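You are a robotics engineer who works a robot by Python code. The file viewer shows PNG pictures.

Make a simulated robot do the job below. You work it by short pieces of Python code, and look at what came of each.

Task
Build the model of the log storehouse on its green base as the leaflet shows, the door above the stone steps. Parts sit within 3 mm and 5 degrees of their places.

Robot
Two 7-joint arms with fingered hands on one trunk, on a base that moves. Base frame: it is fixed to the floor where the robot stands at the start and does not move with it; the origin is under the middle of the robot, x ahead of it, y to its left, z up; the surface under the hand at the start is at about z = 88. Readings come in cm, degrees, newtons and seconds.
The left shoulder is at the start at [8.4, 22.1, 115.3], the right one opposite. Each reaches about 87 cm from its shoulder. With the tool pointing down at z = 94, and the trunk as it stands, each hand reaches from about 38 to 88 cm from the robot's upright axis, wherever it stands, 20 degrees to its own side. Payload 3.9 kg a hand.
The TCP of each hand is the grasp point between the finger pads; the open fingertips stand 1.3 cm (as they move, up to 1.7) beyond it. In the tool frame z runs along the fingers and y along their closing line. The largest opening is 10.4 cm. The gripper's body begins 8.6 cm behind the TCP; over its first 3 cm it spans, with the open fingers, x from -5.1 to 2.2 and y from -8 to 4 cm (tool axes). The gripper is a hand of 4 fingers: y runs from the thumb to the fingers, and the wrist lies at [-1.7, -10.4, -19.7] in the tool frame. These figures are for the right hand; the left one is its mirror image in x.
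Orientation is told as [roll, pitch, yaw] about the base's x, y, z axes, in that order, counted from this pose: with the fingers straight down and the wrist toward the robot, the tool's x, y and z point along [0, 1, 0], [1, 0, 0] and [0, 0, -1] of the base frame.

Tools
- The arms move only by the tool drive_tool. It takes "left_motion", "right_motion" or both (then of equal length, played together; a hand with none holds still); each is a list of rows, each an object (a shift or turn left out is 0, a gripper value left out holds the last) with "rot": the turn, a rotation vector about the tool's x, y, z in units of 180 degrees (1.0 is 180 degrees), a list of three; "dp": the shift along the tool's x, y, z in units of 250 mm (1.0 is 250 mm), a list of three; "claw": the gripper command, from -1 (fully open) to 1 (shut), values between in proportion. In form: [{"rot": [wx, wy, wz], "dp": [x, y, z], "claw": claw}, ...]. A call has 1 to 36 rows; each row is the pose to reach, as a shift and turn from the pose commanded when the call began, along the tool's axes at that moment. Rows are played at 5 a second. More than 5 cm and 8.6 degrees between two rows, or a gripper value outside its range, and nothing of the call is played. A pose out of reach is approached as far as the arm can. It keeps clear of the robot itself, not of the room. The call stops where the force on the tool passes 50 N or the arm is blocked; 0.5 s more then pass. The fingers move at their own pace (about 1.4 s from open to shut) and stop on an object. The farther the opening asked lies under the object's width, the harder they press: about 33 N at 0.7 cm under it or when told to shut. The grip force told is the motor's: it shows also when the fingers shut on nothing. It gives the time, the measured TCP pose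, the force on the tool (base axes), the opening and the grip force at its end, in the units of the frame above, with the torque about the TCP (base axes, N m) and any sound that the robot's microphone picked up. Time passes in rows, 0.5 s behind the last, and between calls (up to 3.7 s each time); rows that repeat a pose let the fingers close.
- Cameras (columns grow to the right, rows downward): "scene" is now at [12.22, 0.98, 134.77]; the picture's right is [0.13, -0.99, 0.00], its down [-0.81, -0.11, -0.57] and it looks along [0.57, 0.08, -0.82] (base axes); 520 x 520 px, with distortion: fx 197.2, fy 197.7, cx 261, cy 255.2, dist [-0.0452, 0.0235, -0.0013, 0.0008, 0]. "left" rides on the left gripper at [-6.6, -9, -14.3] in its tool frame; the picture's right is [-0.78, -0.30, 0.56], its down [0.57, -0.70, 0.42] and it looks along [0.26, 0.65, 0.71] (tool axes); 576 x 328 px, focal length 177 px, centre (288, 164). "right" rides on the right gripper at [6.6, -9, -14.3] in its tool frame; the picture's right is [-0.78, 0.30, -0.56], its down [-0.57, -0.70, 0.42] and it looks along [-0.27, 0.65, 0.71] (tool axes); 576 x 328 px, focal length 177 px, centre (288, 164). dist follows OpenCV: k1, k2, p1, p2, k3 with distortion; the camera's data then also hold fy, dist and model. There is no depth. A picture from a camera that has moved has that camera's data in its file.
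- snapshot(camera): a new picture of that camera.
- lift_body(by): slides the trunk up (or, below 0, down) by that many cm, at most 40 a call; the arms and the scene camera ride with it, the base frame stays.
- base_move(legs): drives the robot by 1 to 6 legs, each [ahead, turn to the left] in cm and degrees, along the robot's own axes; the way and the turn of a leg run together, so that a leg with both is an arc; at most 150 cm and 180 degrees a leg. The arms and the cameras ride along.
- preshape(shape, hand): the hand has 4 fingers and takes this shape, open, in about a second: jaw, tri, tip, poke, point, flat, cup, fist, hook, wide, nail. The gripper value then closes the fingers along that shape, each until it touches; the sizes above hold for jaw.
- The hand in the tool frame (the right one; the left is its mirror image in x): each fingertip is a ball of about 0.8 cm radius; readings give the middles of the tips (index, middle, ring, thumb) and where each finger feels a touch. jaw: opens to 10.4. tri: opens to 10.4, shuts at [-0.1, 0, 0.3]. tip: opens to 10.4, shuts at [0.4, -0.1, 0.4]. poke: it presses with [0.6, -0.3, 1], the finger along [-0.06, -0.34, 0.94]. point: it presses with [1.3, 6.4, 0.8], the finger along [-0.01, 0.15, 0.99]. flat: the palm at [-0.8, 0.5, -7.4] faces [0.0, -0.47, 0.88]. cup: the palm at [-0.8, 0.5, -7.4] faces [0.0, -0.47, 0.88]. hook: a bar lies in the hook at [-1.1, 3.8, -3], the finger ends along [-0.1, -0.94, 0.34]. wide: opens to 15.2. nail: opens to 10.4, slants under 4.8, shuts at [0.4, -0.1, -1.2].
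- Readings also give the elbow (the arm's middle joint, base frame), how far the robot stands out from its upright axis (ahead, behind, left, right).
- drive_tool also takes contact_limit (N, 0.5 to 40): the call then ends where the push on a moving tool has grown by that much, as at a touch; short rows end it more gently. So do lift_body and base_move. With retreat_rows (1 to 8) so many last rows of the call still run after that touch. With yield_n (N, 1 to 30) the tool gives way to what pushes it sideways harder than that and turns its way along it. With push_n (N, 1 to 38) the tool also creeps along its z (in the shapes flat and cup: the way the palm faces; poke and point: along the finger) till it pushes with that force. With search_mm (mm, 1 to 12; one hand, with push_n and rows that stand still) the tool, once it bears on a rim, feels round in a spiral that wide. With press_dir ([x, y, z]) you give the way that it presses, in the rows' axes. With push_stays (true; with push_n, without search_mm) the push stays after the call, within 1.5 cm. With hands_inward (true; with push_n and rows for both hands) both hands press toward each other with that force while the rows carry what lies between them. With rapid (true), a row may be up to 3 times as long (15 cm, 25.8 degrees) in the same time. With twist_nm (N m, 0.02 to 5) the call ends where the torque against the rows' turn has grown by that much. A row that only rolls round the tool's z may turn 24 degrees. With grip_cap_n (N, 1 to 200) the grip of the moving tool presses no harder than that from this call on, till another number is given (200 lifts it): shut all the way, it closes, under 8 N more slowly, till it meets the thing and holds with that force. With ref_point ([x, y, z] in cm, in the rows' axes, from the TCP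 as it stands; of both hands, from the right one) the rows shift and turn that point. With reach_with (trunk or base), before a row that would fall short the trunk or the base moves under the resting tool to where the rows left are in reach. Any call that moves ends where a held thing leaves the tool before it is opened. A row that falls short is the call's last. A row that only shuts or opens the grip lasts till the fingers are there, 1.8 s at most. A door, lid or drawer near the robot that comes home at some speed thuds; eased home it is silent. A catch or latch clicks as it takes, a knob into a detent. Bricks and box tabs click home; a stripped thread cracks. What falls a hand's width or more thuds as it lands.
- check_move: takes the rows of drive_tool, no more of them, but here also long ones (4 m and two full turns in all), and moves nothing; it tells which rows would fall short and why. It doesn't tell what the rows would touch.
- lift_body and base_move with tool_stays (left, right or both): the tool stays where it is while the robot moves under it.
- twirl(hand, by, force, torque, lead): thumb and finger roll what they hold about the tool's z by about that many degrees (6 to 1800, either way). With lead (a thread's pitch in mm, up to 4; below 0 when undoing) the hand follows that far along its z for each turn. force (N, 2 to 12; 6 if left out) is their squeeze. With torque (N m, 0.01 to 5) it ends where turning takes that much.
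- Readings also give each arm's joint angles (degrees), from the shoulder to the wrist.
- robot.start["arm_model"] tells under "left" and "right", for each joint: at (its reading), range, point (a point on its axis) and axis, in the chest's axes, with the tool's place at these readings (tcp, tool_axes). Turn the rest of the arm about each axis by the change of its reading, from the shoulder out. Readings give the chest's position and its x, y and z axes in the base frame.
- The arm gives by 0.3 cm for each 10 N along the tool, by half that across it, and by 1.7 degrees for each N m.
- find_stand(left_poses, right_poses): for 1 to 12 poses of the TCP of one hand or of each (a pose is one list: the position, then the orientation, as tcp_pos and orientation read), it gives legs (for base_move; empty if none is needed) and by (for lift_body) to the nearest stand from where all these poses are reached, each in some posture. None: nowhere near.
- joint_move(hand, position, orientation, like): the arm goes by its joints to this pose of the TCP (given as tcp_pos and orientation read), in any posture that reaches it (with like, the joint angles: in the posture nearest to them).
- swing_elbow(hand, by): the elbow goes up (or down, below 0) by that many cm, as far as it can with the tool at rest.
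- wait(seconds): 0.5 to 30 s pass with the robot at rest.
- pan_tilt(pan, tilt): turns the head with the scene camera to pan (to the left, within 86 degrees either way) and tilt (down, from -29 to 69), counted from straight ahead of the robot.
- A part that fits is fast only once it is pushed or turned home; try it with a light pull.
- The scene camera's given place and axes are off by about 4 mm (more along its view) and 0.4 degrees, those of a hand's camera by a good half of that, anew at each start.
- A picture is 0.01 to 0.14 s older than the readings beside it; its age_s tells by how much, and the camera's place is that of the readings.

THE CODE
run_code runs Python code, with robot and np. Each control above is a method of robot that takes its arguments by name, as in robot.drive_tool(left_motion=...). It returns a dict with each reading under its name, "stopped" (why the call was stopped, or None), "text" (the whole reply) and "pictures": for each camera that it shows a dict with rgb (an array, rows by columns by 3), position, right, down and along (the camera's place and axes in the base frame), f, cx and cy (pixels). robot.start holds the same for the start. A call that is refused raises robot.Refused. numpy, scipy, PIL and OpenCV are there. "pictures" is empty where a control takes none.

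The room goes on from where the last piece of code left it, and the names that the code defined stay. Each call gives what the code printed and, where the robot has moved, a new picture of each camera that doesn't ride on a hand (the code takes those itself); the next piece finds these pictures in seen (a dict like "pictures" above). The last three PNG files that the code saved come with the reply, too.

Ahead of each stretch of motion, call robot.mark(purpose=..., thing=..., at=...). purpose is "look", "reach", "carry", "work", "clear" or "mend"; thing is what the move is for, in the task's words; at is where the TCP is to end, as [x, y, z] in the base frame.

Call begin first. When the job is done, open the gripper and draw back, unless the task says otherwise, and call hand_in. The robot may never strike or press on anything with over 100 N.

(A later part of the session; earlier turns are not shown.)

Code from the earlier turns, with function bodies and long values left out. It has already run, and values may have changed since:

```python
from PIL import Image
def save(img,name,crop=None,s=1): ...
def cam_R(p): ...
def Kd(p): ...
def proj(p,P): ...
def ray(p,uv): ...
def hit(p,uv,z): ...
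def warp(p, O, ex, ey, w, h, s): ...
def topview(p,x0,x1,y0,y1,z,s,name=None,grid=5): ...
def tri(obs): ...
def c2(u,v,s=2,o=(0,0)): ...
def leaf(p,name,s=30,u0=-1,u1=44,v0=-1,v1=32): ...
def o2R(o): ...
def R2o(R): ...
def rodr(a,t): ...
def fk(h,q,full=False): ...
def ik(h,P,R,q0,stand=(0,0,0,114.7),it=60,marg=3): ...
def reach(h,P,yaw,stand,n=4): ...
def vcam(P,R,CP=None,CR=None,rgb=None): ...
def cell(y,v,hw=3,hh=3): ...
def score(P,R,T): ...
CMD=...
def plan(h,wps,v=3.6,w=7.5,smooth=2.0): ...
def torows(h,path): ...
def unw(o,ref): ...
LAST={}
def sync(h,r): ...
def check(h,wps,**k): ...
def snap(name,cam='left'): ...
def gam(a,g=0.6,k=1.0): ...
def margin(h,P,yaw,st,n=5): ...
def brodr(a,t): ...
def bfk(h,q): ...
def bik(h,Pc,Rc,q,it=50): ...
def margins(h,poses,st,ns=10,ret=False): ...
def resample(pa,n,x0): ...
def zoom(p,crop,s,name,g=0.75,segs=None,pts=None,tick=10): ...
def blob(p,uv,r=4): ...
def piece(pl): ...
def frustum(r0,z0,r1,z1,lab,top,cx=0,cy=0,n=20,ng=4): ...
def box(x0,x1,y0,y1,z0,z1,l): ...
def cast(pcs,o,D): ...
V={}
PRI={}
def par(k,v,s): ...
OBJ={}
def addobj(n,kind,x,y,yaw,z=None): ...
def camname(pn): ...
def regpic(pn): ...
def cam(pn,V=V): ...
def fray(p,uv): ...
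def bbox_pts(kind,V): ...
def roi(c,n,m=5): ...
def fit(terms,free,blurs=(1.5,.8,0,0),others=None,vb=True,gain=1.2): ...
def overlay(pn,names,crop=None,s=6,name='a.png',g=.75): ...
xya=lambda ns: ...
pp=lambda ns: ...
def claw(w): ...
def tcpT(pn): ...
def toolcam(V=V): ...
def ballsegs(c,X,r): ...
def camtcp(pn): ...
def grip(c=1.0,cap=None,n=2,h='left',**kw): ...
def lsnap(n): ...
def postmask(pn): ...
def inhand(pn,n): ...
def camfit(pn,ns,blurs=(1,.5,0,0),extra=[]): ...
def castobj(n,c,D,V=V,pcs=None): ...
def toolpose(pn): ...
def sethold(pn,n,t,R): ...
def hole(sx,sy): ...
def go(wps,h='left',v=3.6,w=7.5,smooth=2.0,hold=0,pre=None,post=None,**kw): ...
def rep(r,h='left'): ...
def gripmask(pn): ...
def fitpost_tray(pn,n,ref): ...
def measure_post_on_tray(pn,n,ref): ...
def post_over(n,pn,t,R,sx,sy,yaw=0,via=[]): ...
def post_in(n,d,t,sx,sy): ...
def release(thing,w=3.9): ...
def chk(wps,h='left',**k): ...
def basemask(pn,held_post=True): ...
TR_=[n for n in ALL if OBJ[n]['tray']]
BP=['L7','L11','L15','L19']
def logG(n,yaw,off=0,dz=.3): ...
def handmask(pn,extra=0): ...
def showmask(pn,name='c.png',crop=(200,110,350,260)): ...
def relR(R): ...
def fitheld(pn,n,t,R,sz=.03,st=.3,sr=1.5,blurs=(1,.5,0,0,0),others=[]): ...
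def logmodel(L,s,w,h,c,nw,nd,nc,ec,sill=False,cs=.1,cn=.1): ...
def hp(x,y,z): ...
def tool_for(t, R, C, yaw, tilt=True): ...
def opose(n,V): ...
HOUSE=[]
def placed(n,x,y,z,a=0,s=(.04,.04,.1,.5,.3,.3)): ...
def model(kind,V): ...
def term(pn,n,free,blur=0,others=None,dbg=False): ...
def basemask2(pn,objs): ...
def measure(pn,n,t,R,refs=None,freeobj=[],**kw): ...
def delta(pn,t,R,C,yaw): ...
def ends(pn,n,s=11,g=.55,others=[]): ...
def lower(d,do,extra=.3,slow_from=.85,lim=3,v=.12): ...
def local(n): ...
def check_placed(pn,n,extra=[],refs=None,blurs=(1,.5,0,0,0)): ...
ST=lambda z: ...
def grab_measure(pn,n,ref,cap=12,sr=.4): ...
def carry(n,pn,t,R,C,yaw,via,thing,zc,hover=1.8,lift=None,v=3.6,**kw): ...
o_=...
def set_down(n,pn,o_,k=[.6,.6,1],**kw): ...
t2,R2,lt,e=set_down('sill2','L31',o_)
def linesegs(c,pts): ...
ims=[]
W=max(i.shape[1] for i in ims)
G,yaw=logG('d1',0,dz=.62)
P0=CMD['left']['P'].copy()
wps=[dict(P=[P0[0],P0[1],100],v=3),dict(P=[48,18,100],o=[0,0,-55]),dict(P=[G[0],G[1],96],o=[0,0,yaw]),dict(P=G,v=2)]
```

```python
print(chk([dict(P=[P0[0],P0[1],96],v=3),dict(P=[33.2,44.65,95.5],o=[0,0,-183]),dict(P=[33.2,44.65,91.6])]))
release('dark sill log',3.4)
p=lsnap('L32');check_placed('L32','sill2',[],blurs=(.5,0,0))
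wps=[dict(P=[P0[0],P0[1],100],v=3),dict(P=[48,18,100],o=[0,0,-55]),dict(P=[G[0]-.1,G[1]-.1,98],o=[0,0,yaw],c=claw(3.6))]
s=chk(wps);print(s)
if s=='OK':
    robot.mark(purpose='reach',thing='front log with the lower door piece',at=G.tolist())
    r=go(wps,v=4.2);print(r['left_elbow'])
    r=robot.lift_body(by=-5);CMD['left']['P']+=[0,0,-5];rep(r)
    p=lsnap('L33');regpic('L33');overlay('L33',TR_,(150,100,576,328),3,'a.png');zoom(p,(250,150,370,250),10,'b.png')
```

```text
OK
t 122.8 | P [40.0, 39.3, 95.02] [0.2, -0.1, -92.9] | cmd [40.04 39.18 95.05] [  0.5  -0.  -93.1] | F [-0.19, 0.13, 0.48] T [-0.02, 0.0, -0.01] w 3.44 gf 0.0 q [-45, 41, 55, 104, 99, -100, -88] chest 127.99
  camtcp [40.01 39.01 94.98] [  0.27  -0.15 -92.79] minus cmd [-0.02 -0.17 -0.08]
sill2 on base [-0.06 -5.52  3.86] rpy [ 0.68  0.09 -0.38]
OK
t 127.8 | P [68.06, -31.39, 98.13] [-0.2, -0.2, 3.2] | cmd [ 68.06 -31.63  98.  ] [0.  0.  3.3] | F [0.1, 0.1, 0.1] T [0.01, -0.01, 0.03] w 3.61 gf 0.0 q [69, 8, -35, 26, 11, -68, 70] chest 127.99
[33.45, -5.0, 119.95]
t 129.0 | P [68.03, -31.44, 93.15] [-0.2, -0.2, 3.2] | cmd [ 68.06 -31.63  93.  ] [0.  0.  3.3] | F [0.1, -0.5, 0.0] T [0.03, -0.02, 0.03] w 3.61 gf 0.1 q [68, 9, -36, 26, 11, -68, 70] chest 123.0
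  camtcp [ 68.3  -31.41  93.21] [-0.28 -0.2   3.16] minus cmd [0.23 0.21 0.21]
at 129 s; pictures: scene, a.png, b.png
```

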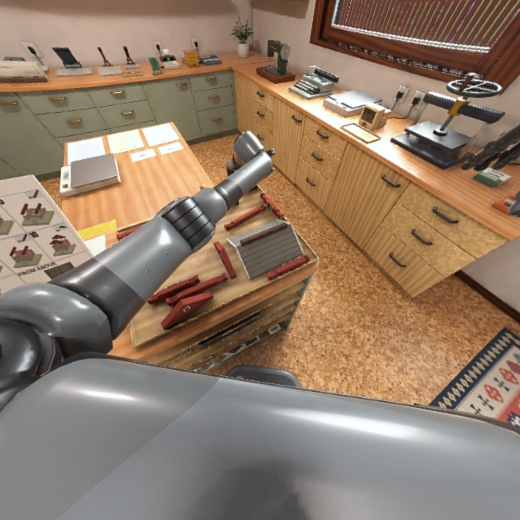

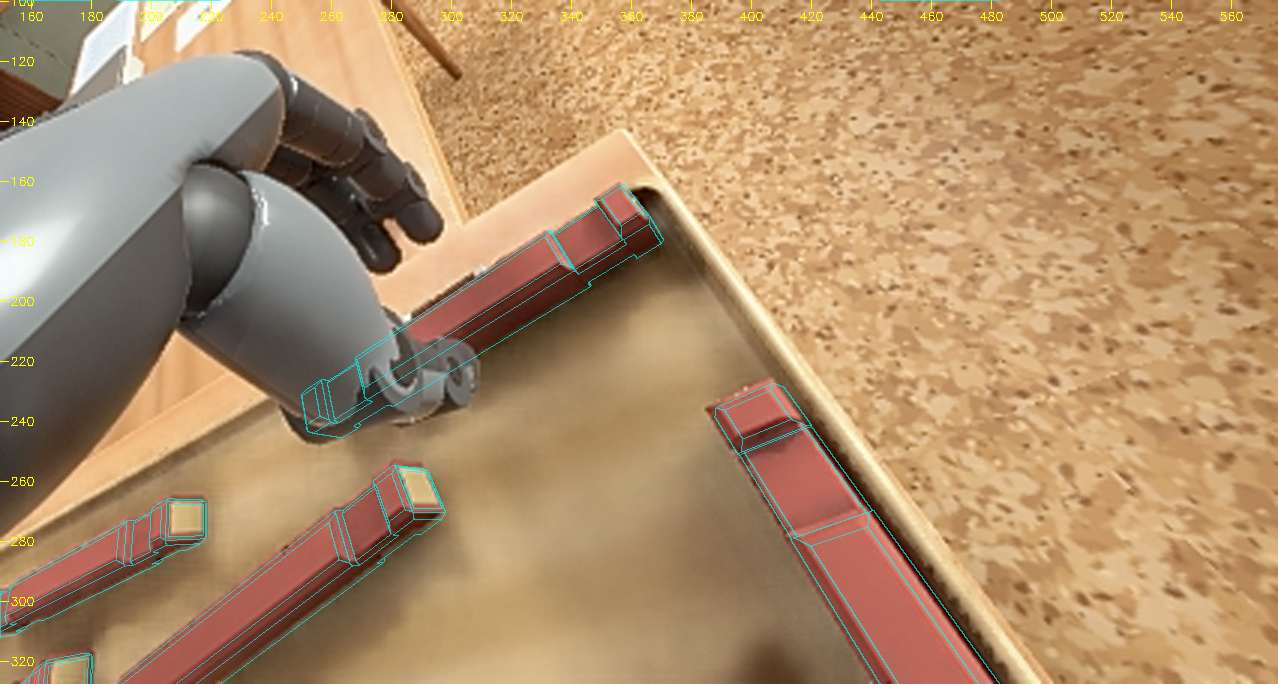

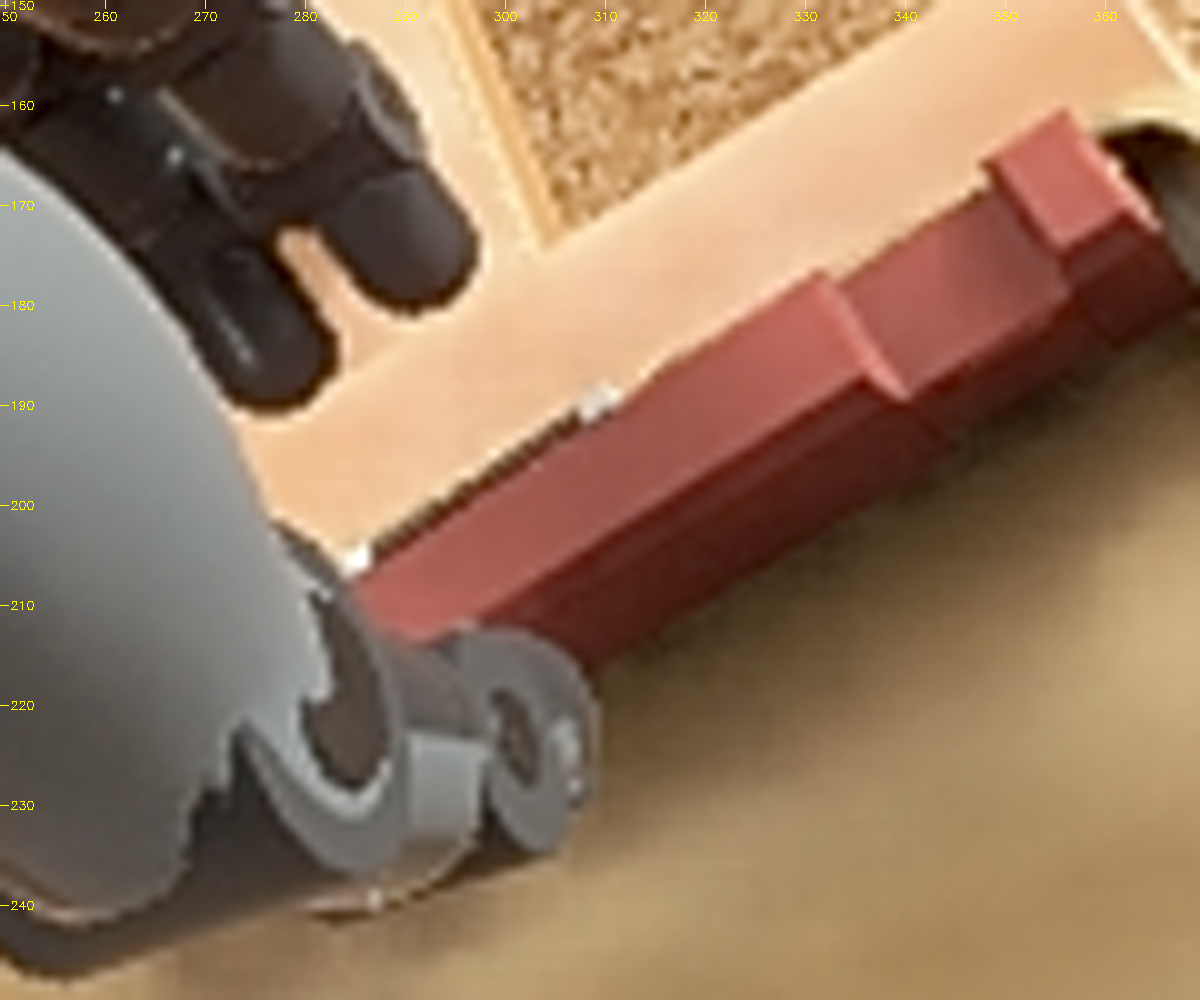

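```python
def refit_tray(pn,ns,free):
    regpic(pn);fit([(pn,m) for m in ns],pp([pn])+xya(free),blurs=(1,.5,0,0),vb=False,gain=1.4,others=TR_)
    for n in free:print(n,opose(n,V)[1],round(V[n+'.a'],2))
for k in xya(['d1']):PRI[k]=(V[k],.15 if k[-1]!='a' else .6)
refit_tray('L33',['d1','d2','lD','sB'],['d1'])
G,yaw=logG('d1',0,dz=.58);Pt,Rt=toolpose('L33');Gc=G+(CMD['left']['P']-Pt)+[.08,0,0];print(G,Gc)
r=go([dict(P=Gc,o=[0,0,yaw-1.2],v=.45)],smooth=1,contact_limit=3)
if not r['stopped']:
    r=grip(1,12);t,R=grab_measure('L34','d1',['d2','lD','sB'])
```

```text
d1 [ 68.27 -31.41  89.89] -87.28
[ 68.22 -31.53  90.82] [ 68.15 -31.68  90.56]
t 130.8 | P [68.3, -31.28, 90.67] [0.0, -0.1, 1.9] | cmd [ 68.15 -31.68  90.56] [0.  0.  1.5] | F [0.4, -0.6, 0.1] T [0.0, 0.05, -0.03] w 3.61 gf 0.0 q [72, 6, -40, 15, 16, -61, 69] chest 122.88
t 132.5 | P [68.27, -31.3, 90.72] [0.0, -0.1, 1.8] | cmd [ 68.15 -31.68  90.56] [0.  0.  1.5] | F [-0.14, 0.08, 0.41] T [-0.03, -0.03, -0.03] w 1.31 gf 11.5 q [72, 6, -40, 15, 16, -61, 69] chest 122.87
    left_touch [[-0.86, 0.76, 0.39], [1.13, 0.66, 0.43], None, [-0.02, -1.1, 0.34]]
  tips [[-0.83, 1.29, 0.34], [1.1, 1.2, 0.37]] [0.04, -1.69, 0.38]
  camtcp [ 68.28 -31.43  90.82] [-0.13 -0.11  1.81] minus cmd [0.13 0.25 0.26]
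L34 in hand [ 0.14 -0.2   0.91] yaw/tilt/roll [-1.97 -0.15  0.93] tool [ 68.32 -31.5   90.8 ] [-0.12 -0.13  1.83]
at 132 s; pictures: scene, a.png
```

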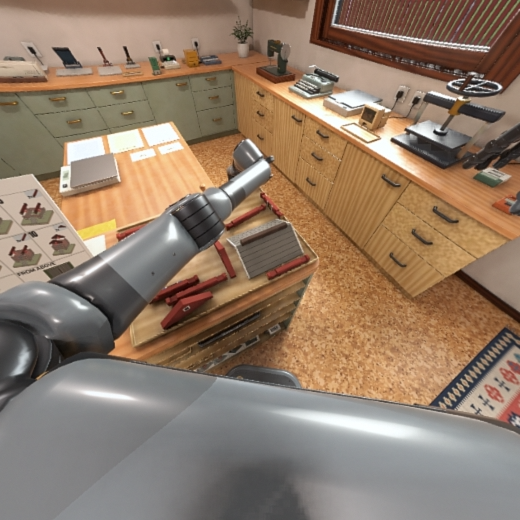

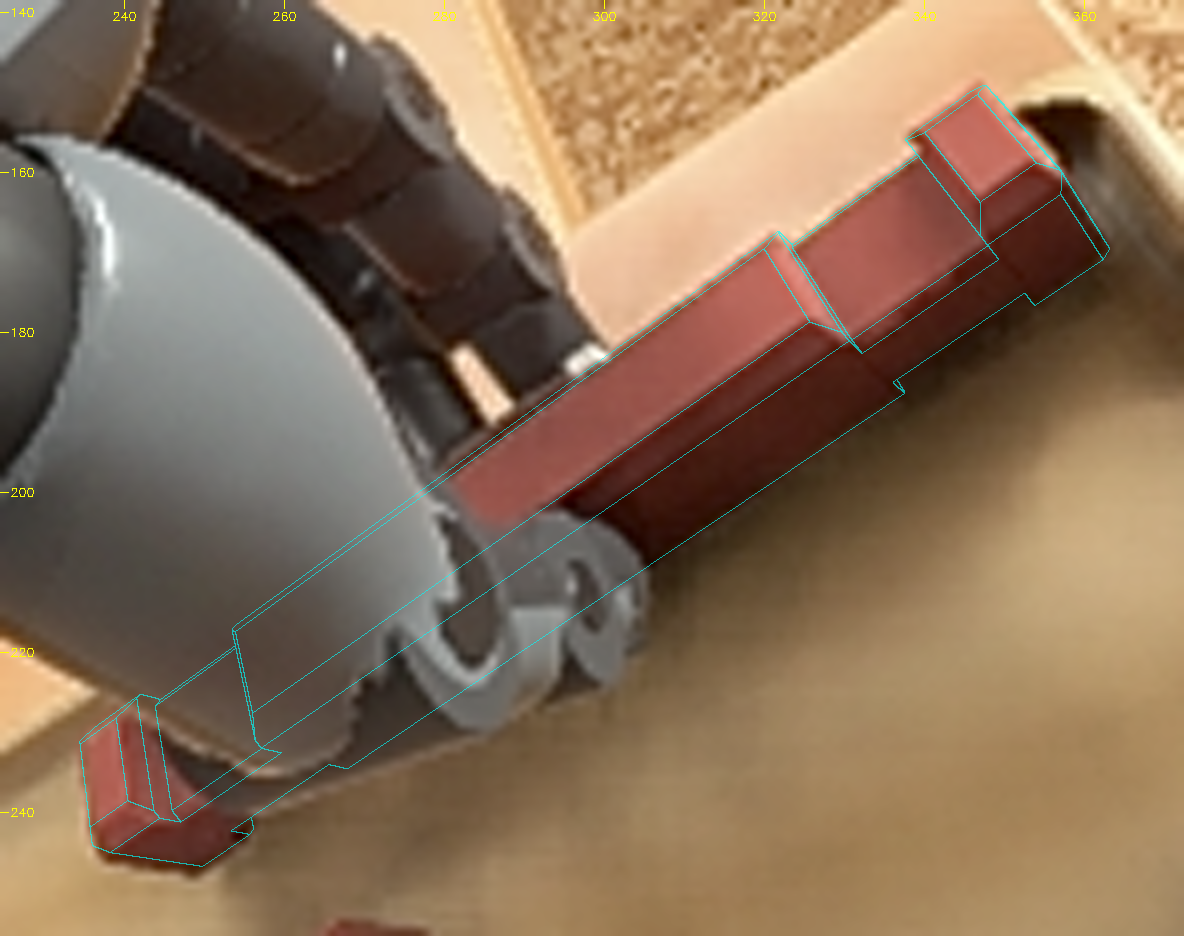

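```python
ZB=V['base.z'];C=hp(-7.07,-.05,ZB+5.06)
robot.mark(purpose='carry',thing='front log with the lower door piece',at=tool_for(t,R,C,-180)[0].tolist())
r=robot.lift_body(by=10);CMD['left']['P']+=[0,0,10];rep(r)
def carry(n,pn,t,R,C,yaw,via,thing,zc,hover=1.8,lift=None,v=3.6,dry=False,**kw):
    P,o=tool_for(t,R,C,yaw);P0=CMD['left']['P'].copy()
    wps=([] if lift==0 else [dict(P=[P0[0],P0[1],lift or zc],v=3)])+via+[dict(P=[P[0],P[1],zc],o=o),dict(P=P+[0,0,hover],v=2)]
    s=chk(wps+[dict(P=P)]);print(s)
    if s!='OK' or dry:return None
    robot.mark(purpose='carry',thing=thing,at=P.tolist())
    r=go(wps,hold=1,v=v);print('elbow',r['left_elbow'],'tips',r['left_fingertips'])
    lsnap(pn);t1,R1=measure(pn,n,t,R,**dict(dict(sz=.01,st=.2,sr=.3),**kw));d,do=delta(pn,t1,R1,C,yaw)
    overlay(pn,['base']+HOUSE+[n],(190,100,450,300),5,'a.png');return t1,R1,d,do
o_=carry('d1','L35',t,R,C,-180,[dict(P=[52,5,100.5],o=[0,0,-70]),dict(P=[40,30,100.3],o=[0,0,-135])],'front log with the lower door piece',100.3,hover=1.9,lift=0)
```

```text
t 134.3 | P [68.25, -31.58, 100.65] [0.0, -0.1, 1.8] | cmd [ 68.15 -31.68 100.56] [0.  0.  1.5] | F [-0.4, -0.4, -0.7] T [0.01, 0.06, -0.01] w 1.35 gf 12.1 q [72, 6, -46, 15, 22, -60, 70] chest 132.89
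    left_touch [[-0.76, 0.65, 0.28], [1.07, 0.59, 0.4], None, [0.06, -1.05, 0.36]]
OK
t 140.8 | P [32.86, 45.04, 98.31] [-0.1, 0.0, 178.1] | cmd [32.92 44.77 98.38] [  -0.2    0.  -182.1] | F [0.2, 0.0, 0.7] T [0.0, 0.04, 0.01] w 1.11 gf 12.4 q [-62, 58, 38, 111, 85, -110, -164] chest 133.16
    left_touch [[-0.73, 0.73, 0.35], [1.11, 0.61, 0.41], None, [0.11, -1.1, 0.25]]
elbow [9.27, 44.38, 128.86] tips [[-0.79, 1.29, 0.39], [1.12, 1.06, 0.39], [2.99, -0.51, -6.36], [0.04, -1.69, 0.38]]
  camtcp [32.79 44.77 98.36] [  -0.05    0.   -181.95] minus cmd [-0.13 -0.   -0.02]
camcorr [-0.09 -0.1  -0.14 -0.07 -0.1   0.06]
L35 in hand [ 0.09 -0.27  0.91] yaw/tilt/roll [-3.33  0.18  0.85] tool [32.79 44.76 98.57] [  0.08   0.01 178.09]
delta [ 0.06 -0.03 -2.08] dori [ 0.1  -0.01 -1.59]
at 141 s; pictures: scene, a.png
```

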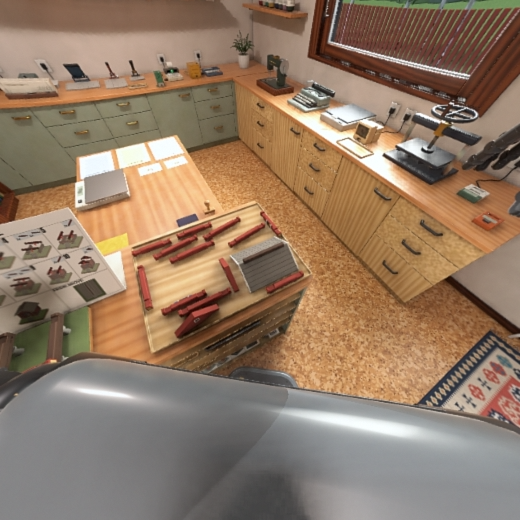

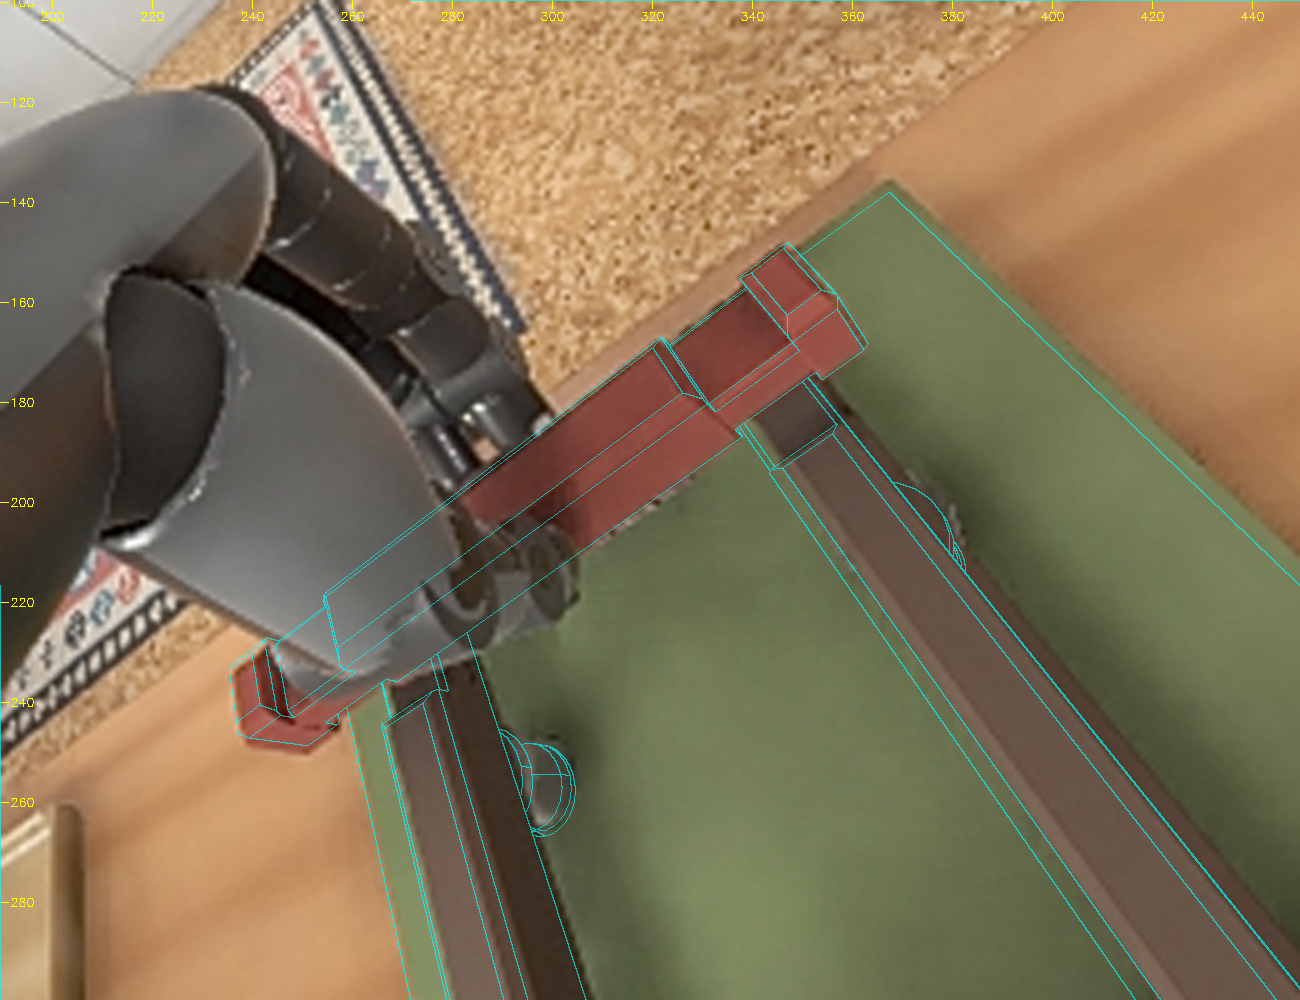

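```python
t1,R1,d,do=o_
def loose(pn,sp_=.25,sa=.2):
    regpic(pn)
    for i in range(6):PRI['%s.%d'%(pn,i)]=(0,sp_ if i<3 else sa)
loose('L35')
for bl in((3,2.5,2),(1.5,1,.5),(0,0)):
    sethold('L35','d1',t1,R1);basemask2('L35',HOUSE+['d1'])
    fit([('L35',m) for m in ['base']+HOUSE],pp(['L35'])+(xya(['sill1','sill2']) if bl[0]<2 else []),blurs=bl,vb=False,gain=1.4,others=HOUSE+['d1'])
    print(np.array([V[k] for k in pp(['L35'])]))
local('sill1');local('sill2')
t1,R1=fitheld('L35','d1',t1,R1,sz=.01,st=.3,sr=.3,blurs=(1.5,1,.5,0,0,0),others=HOUSE)
overlay('L35',['base']+HOUSE+['d1'],(190,100,576,328),3,'a.png');Image.fromarray(ends('L35','d1',others=HOUSE)).save('b.png')
```

```text
[-0.14  0.06  0.08 -0.06  0.01  0.12]
[-0.17  0.13  0.06 -0.13 -0.08  0.12]
[-0.16  0.15  0.09 -0.15 -0.06  0.15]
sill1 on base [-0.02  5.5   3.84] rpy [ 0.38 -0.    1.31]
sill2 on base [ 0.08 -5.52  3.86] rpy [ 0.68  0.09 -0.2 ]
L35 in hand [ 0.09 -0.35  0.92] yaw/tilt/roll [-4.06  0.52  0.74] tool [32.81 44.49 98.33] [  0.14   0.12 178.05]
at 141 s; pictures: a.png, b.png
```

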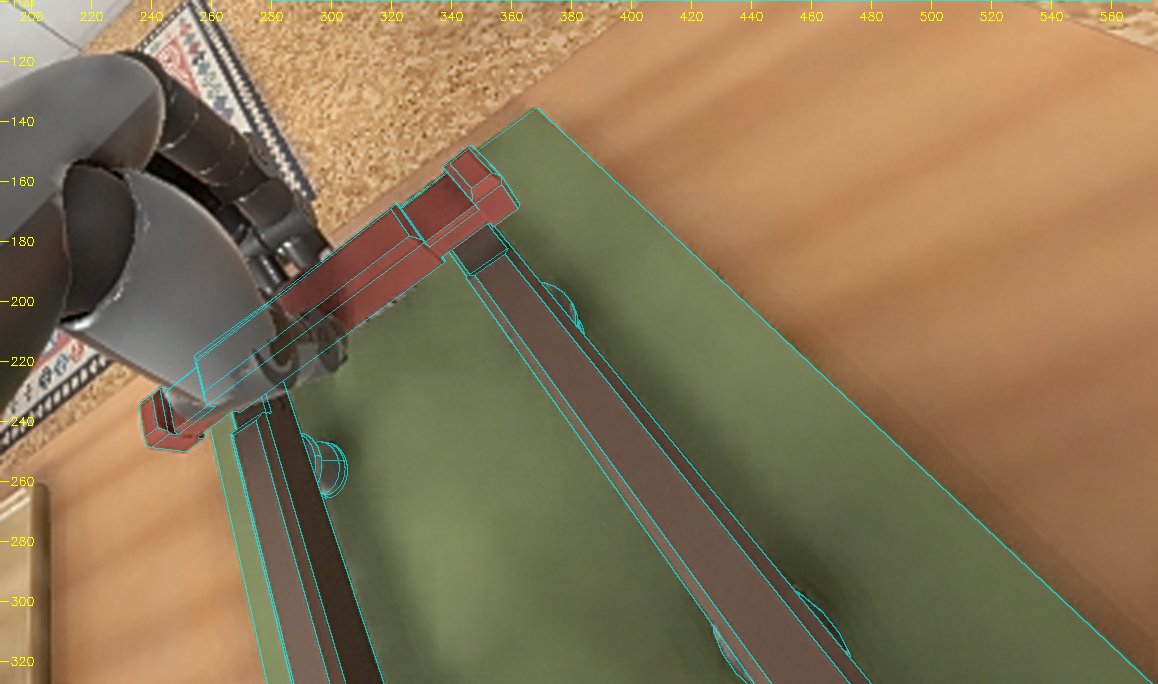

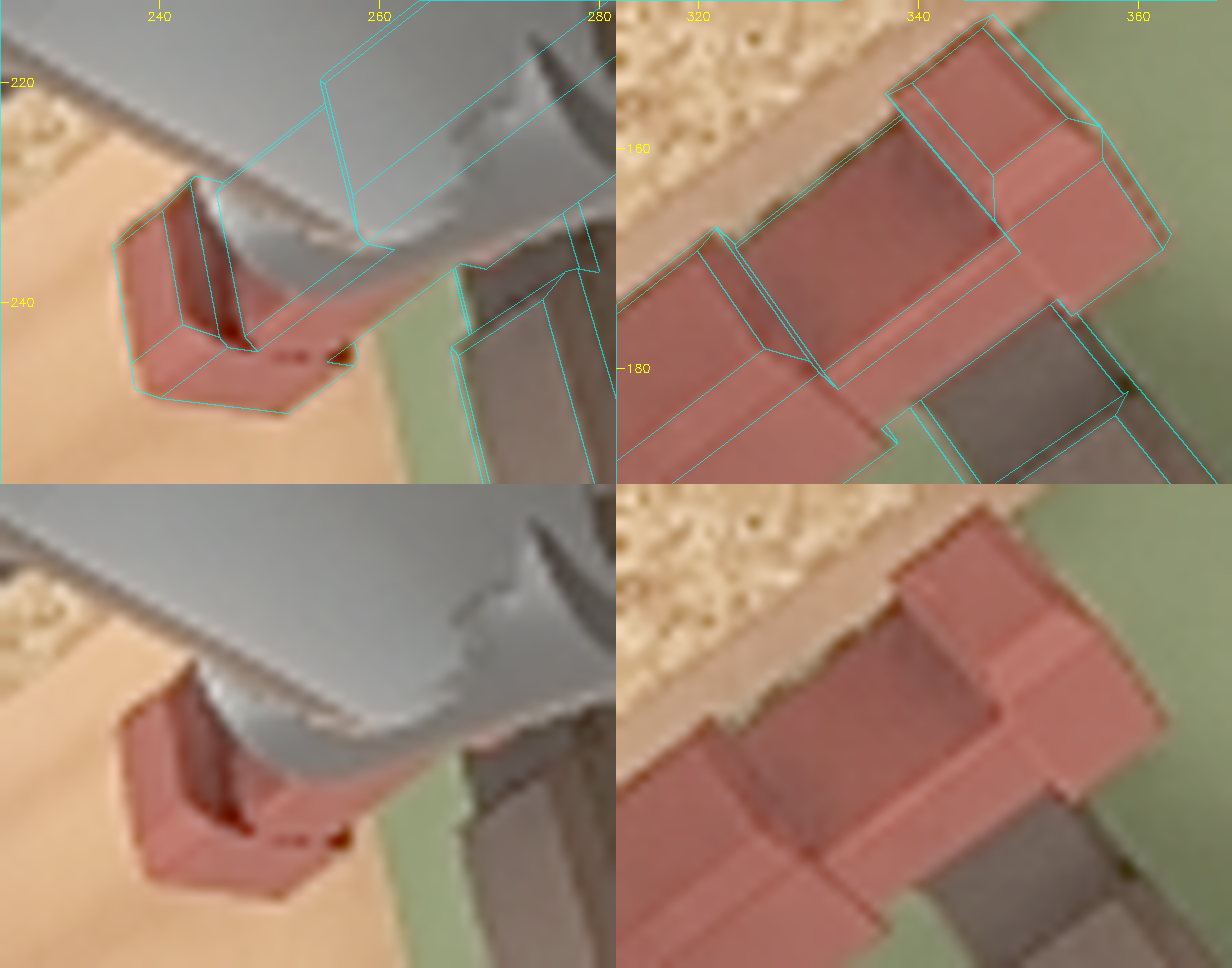

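```python
def seatC(a,b,sx,z,axis):
    # centre and turn of a log laid across the notches of a and b (at their ends sx)
    pts=[]
    for n in(a,b):
        R_,t_=opose(n,V);s=V['ss'] if OBJ[n]['kind']=='short' else V['sl'];u=R_[:,0]*np.sign(R_[axis,0]);pts.append(t_+sx*s*u)
    c=(pts[0]+pts[1])/2;dv=pts[0]-pts[1];print('notches',pts[0][:2],pts[1][:2],'span %.2f'%np.linalg.norm(dv[:2]),'z %.2f'%c[2]);return np.array([c[0],c[1],z])
C=seatC('sill1','sill2',-1,ZB+5.06,0)
d,do=delta('L35',t1,R1,C,-180);print(chk([dict(P=CMD['left']['P']+d,o=CMD['left']['o']+do*[.6,.6,1])]))
def measure(pn,n,t,R,refs=None,freeobj=[],init=None,**kw):
    loose(pn,.12,.12);handmask(pn);refs=HOUSE[-6:] if refs is None else refs
    if init:
        for i in range(6):V['%s.%d'%(pn,i)]=V['%s.%d'%(init,i)]
    for bl in((2,1.3),(.8,.4),(0,0)):
        sethold(pn,n,t,R);basemask2(pn,HOUSE+[n])
        fit([(pn,m) for m in ['base']+refs],pp([pn])+(freeobj if bl[0]<1 else []),blurs=bl,vb=False,gain=1.4,others=HOUSE+[n])
    print('camcorr',np.array([V[k] for k in pp([pn])]))
    return fitheld(pn,n,t,R,others=HOUSE,blurs=(1.5,1,.5,0,0,0),**kw)
def set_down(n,pn,o_,k=[.6,.6,1],init=None,**kw):
    t1,R1,d,do=o_;Ps=lower(d,do*k,**kw);print('tips',LAST['r']['left_fingertips'])
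    lsnap(pn);t2,R2=measure(pn,n,t1,R1,sz=.05,st=.7,sr=.7,init=init);lt,e=local(n)
    overlay(pn,['base']+HOUSE+[n],(190,100,450,300),5,'a.png');Image.fromarray(ends(pn,n,others=HOUSE)).save('b.png');return t2,R2,lt,e
t2,R2,lt,e=set_down('d1','L36',(t1,R1,d,do),init='L35',slow_from=1.25,v=.15,lim=4)
```

```text
notches [33.18 50.  ] [33.24 39.18] span 10.83 z 94.37
delta [ 0.06  0.23 -1.84] dori [ 0.38 -0.12 -2.28]
OK
t 144.8 | P [32.92, 44.98, 96.61] [0.0, 0.0, 175.8] | cmd [32.98 44.99 96.61] [   0.1   -0.1 -184.4] | F [-1.3, 0.0, 0.7] T [-0.01, 0.04, 0.0] w 1.13 gf 12.2 q [-61, 59, 35, 110, 82, -108, -166] chest 133.16
   STOP: stopped in row 17 (left hand): the force on the tool changed by as much as was asked; the commanded pose now lies on the row's line, as far along as the tool got
    left_touch [[-0.8, 0.72, 0.4], [1.14, 0.48, 0.3], None, [-0.02, -1.17, 0.33]]
height above seat 0.07
tips [[-0.79, 1.17, 0.42], [1.1, 1.14, 0.24], [2.99, -0.51, -6.36], [-0.04, -1.81, 0.24]]
  camtcp [32.76 45.04 96.52] [   0.01   -0.05 -184.07] minus cmd [-0.21  0.05 -0.09]
camcorr [-0.26  0.26  0.14 -0.11  0.11  0.24]
L36 in hand [ 0.09 -0.37  0.92] yaw/tilt/roll [-4.56  0.6   0.36] tool [32.79 44.65 96.43] [  0.13   0.16 175.78]
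d1 on base [-7.03 -0.14  5.  ] rpy [-0.56 -0.46 90.51]
at 145 s; pictures: scene, a.png, b.png
```

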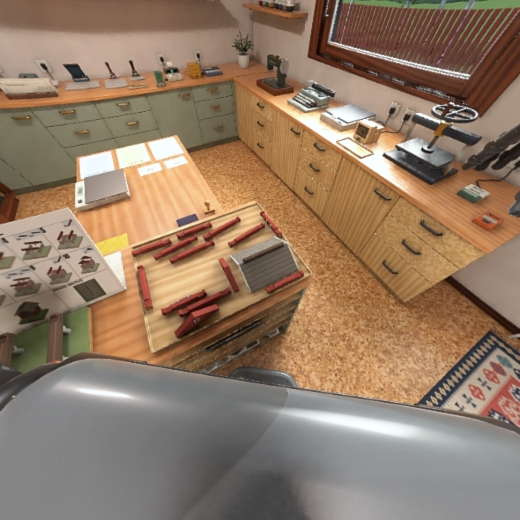

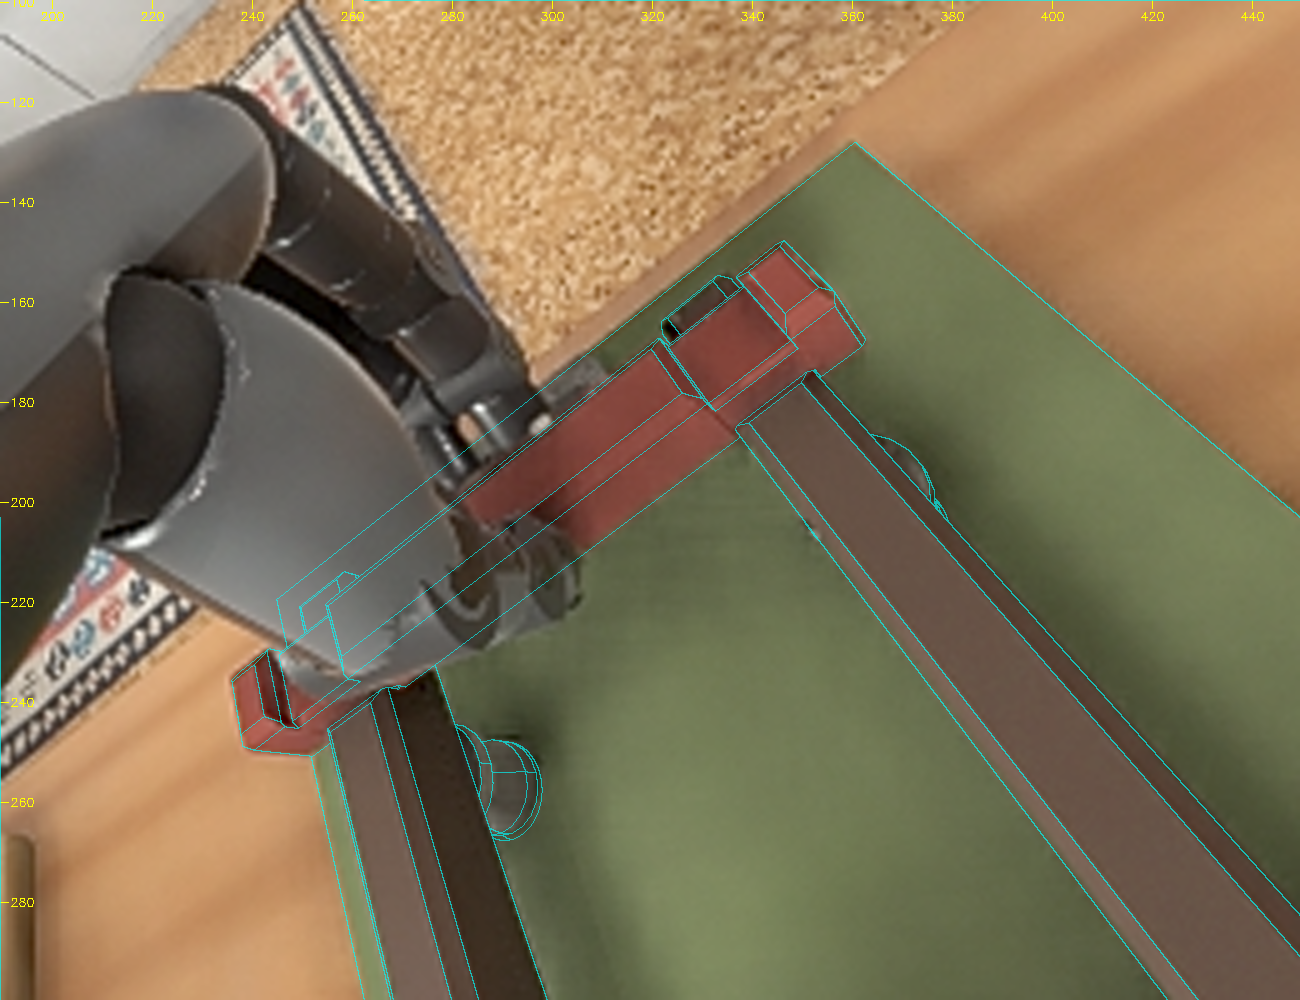

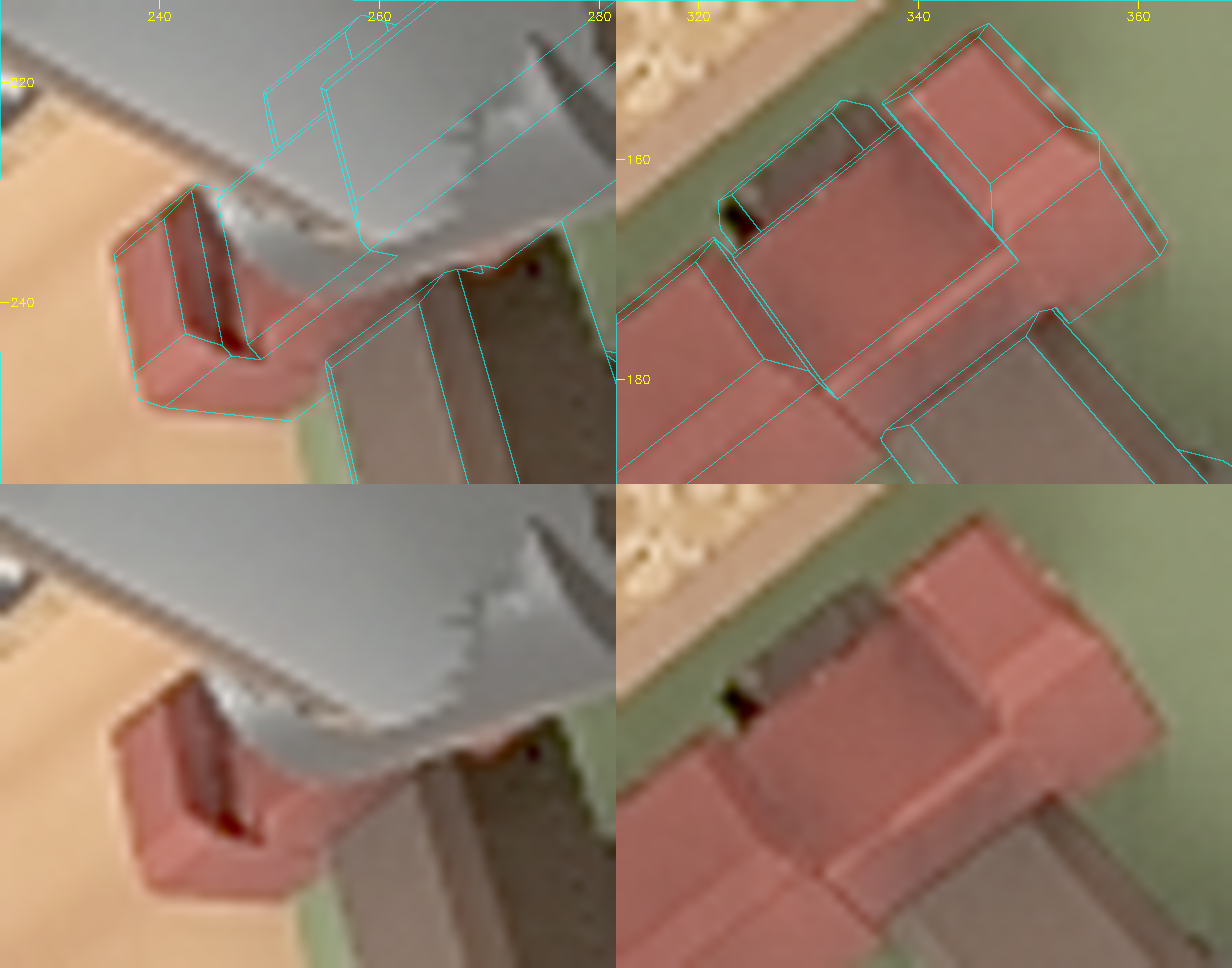

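```python
def finish(n,lt,e,z,pn,thing,w=3.4,extra=[],init=None):
    placed(n,lt[0],lt[1],z,e[2],s=(.1,.1,.08,.5,.3,1));r=release(thing,w);lsnap(pn);loose(pn,.12,.12)
    if init:
        for i in range(6):V['%s.%d'%(pn,i)]=V['%s.%d'%(init,i)]
    check_placed(pn,n,extra,blurs=(.7,.3,0,0));overlay(pn,['base']+HOUSE,(190,100,450,300),5,'a.png')
finish('d1',lt,e,5.04,'L37','front log with the lower door piece',extra=xya(['sill1','sill2']),init='L36')
HP=['L23','L24','L30','L31','L35','L36','L37']
for pn in HP:
    for i in range(6):PRI['%s.%d'%(pn,i)]=(0,.06 if i<3 else .1)
TN=[n for n in TR_ if n not in('g1','sC','g2','d3')]
GT=[(pn,n) for pn in ['L0','L1','L3','L5','L13','L17','L21','L33'] for n in TN]+[(pn,'base') for pn in ['L0','L1']+BP+HP]
old={n:opose(n,V)[1] for n in TN}
sd=fit(GT,xya(TN+['base'])+['zt','base.z','left.f']+pp(['L0','L1','L3','L5','L13','L17','L21','L33']+BP+HP+['left']),blurs=(.5,0,0),gain=1.0,others=TR_)
print({k:(round(float(V[k]),2),round(float(sd[k]),2)) for k in ['zt','base.x','base.y','base.a','base.z','left.f']+pp(['left'])})
sh=np.mean([opose(n,V)[1]-old[n] for n in TN],0);print('shift',sh)
for n in BP+HP:print(n,np.array([V[k] for k in pp([n])]))
```

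```text
t 146.2 | P [32.98, 45.1, 96.46] [0.0, 0.0, 175.8] | cmd [32.98 44.99 96.61] [   0.1   -0.1 -184.4] | F [-0.28, 0.07, 0.7] T [-0.01, -0.01, -0.01] w 3.25 gf 0.1 q [-61, 59, 35, 109, 82, -108, -166] chest 133.16
  camtcp [32.94 44.9  96.42] [  -0.02    0.02 -184.07] minus cmd [-0.04 -0.09 -0.19]
d1 on base [-6.88 -0.1   5.04] rpy [ 0.01  0.08 90.39]
sill1 on base [0.09 5.55 3.84] rpy [ 0.38 -0.    2.19]
sill2 on base [ 0.04 -5.56  3.86] rpy [0.68 0.09 0.67]
blur 0.5 err 10.9 n 59 max step 0.207 L36.0
blur 0 err 11.8 n 59 max step 0.089 left.f
blur 0 err 11.6 n 59 max step 0.038 lD.a
{'zt': (88.65, 0.22), 'base.x': (40.15, 0.02), 'base.y': (44.81, 0.02), 'base.a': (-0.1, 0.06), 'base.z': (90.55, 0.22), 'left.f': (0.22, 0.13), 'left.0': (-0.13, 0.12), 'left.1': (0.04, 0.1), 'left.2': (0.07, 0.16), 'left.3': (-0.08, 0.04), 'left.4': (-0.11, 0.04), 'left.5': (0.03, 0.04)}
shift [-0.04  0.12 -0.07]
L7 [-0.04  0.01 -0.01 -0.01 -0.03  0.02]
L11 [-0.04  0.06  0.05 -0.   -0.01  0.03]
L15 [-0.02 -0.05  0.02  0.04 -0.06 -0.05]
L19 [-0.    0.06 -0.05 -0.08 -0.02  0.02]
L23 [ 0.04  0.04 -0.04 -0.04  0.05  0.02]
L24 [ 0.01 -0.   -0.02  0.01  0.    0.03]
L30 [ 0.06 -0.07 -0.05 -0.    0.06 -0.1 ]
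L31 [ 0.08 -0.08 -0.07  0.01  0.09 -0.1 ]
L35 [-0.03  0.03  0.01 -0.04 -0.03  0.04]
L36 [-0.05  0.13  0.04 -0.08 -0.04  0.12]
L37 [-0.02  0.03 -0.02 -0.04 -0.01  0.05]
at 146 s; pictures: scene, a.png
```

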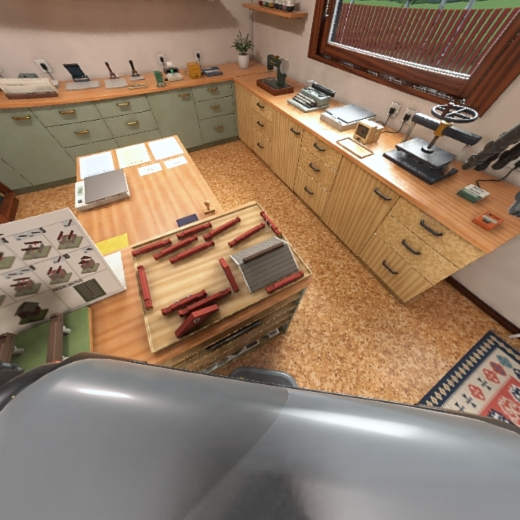

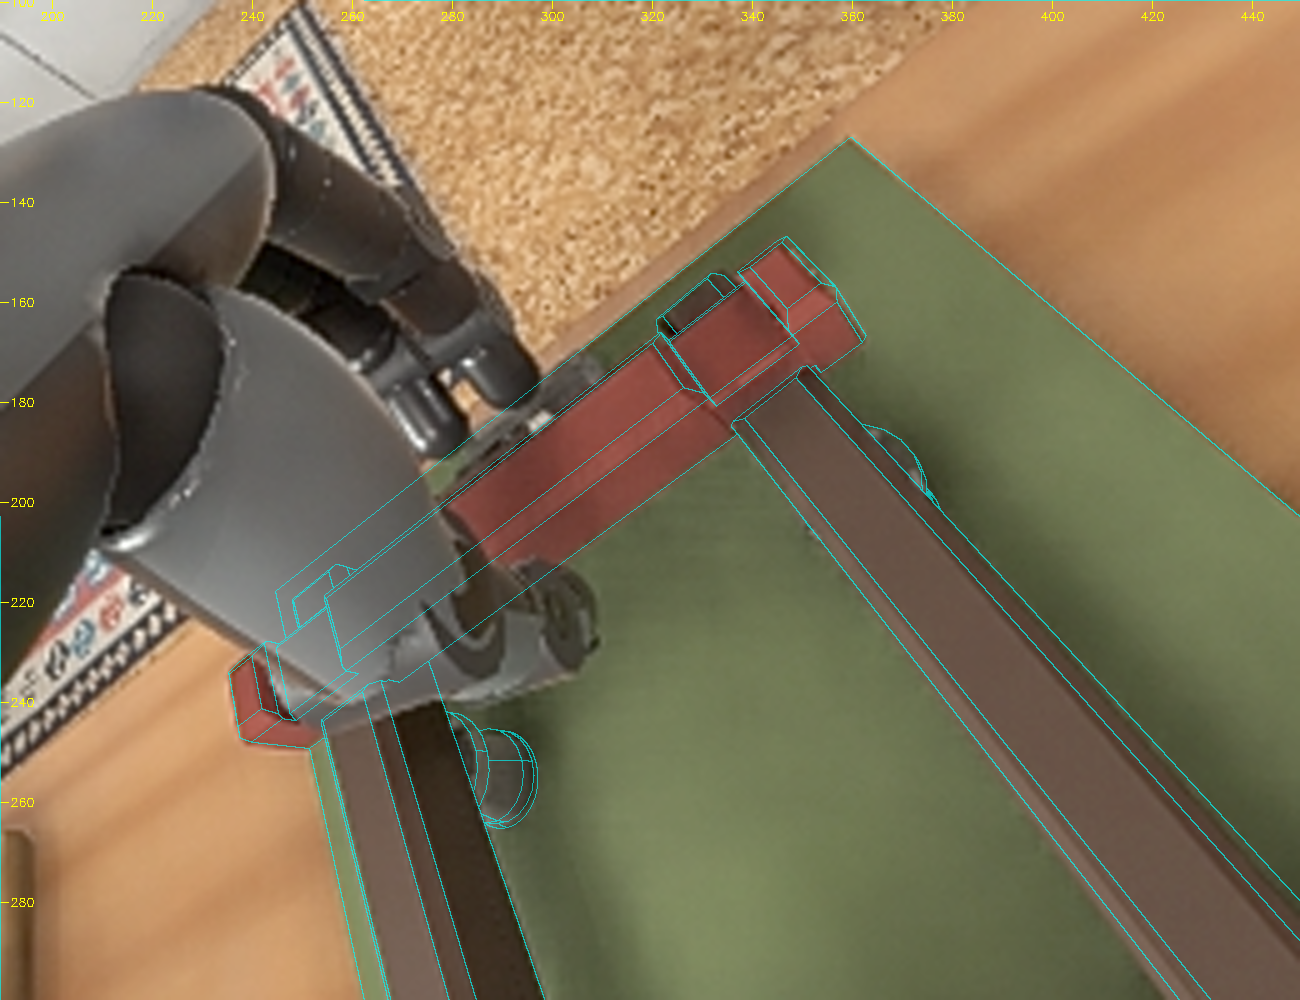

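```python
for n in('g1','g2','sC','d3'):V[n+'.x']+=sh[0];V[n+'.y']+=sh[1]
ZB=V['base.z']
def fetch(n,pn,yaw,via,thing,ref,zc,zt=96.5,off=0,dz=.3,w=3.3,bias=(0,-.12,-.08),close=True,v=4.2,dry=False):
    G,a=logG(n,yaw,off,dz);a-=1.2;G=G+bias;P0=CMD['left']['P'].copy()
    wps=[dict(P=[P0[0],P0[1],zc],v=3)]+via+[dict(P=[G[0],G[1],zt],o=[0,0,a],c=claw(w)),dict(P=G,v=2.2)]
    s=chk(wps);print(s,G,a)
    if s!='OK' or dry:return None
    robot.mark(purpose='reach',thing=thing,at=G.tolist())
    r=go(wps,hold=1,v=v,post=[1,1] if close else None,grip_cap_n=12);print('elbow',r['left_elbow'],'tips',r['left_fingertips'])
    if close:return grab_measure(pn,n,ref)
h_=fetch('sA','L38',0,[dict(P=[40,30,100.5],o=[0,0,-135]),dict(P=[54,11,99],o=[0,0,-60])],'plain short log for the back wall',['lB','sB','lC','lD'],100.3)
```

```text
OK [65.9   9.64 90.39] -2.8029799118774124
t 154.3 | P [65.95, 9.93, 90.52] [0.0, 0.0, -2.7] | cmd [65.9   9.64 90.39] [ 0.   0.  -2.8] | F [0.03, 0.14, 0.15] T [-0.01, -0.03, 0.01] w 1.05 gf 11.9 q [-1, 43, -6, 93, 16, -59, 47] chest 133.03
    left_touch [[-0.78, 0.87, 0.51], [1.13, 0.81, 0.39], None, [0.08, -1.06, 0.27]]
elbow [25.68, 29.22, 111.65] tips [[-0.86, 1.27, 0.49], [1.07, 1.41, 0.41], [3.02, -0.68, -5.84], [0.07, -1.65, 0.28]]
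  camtcp [65.98  9.79 90.58] [-0.07  0.11 -2.72] minus cmd [0.08 0.15 0.19]
L38 in hand [ 0.07 -0.09  0.7 ] yaw/tilt/roll [ 1.23 -0.12  0.41] tool [66.02  9.83 90.53] [-0.06  0.11 -2.78]
at 154 s; pictures: scene, a.png
```

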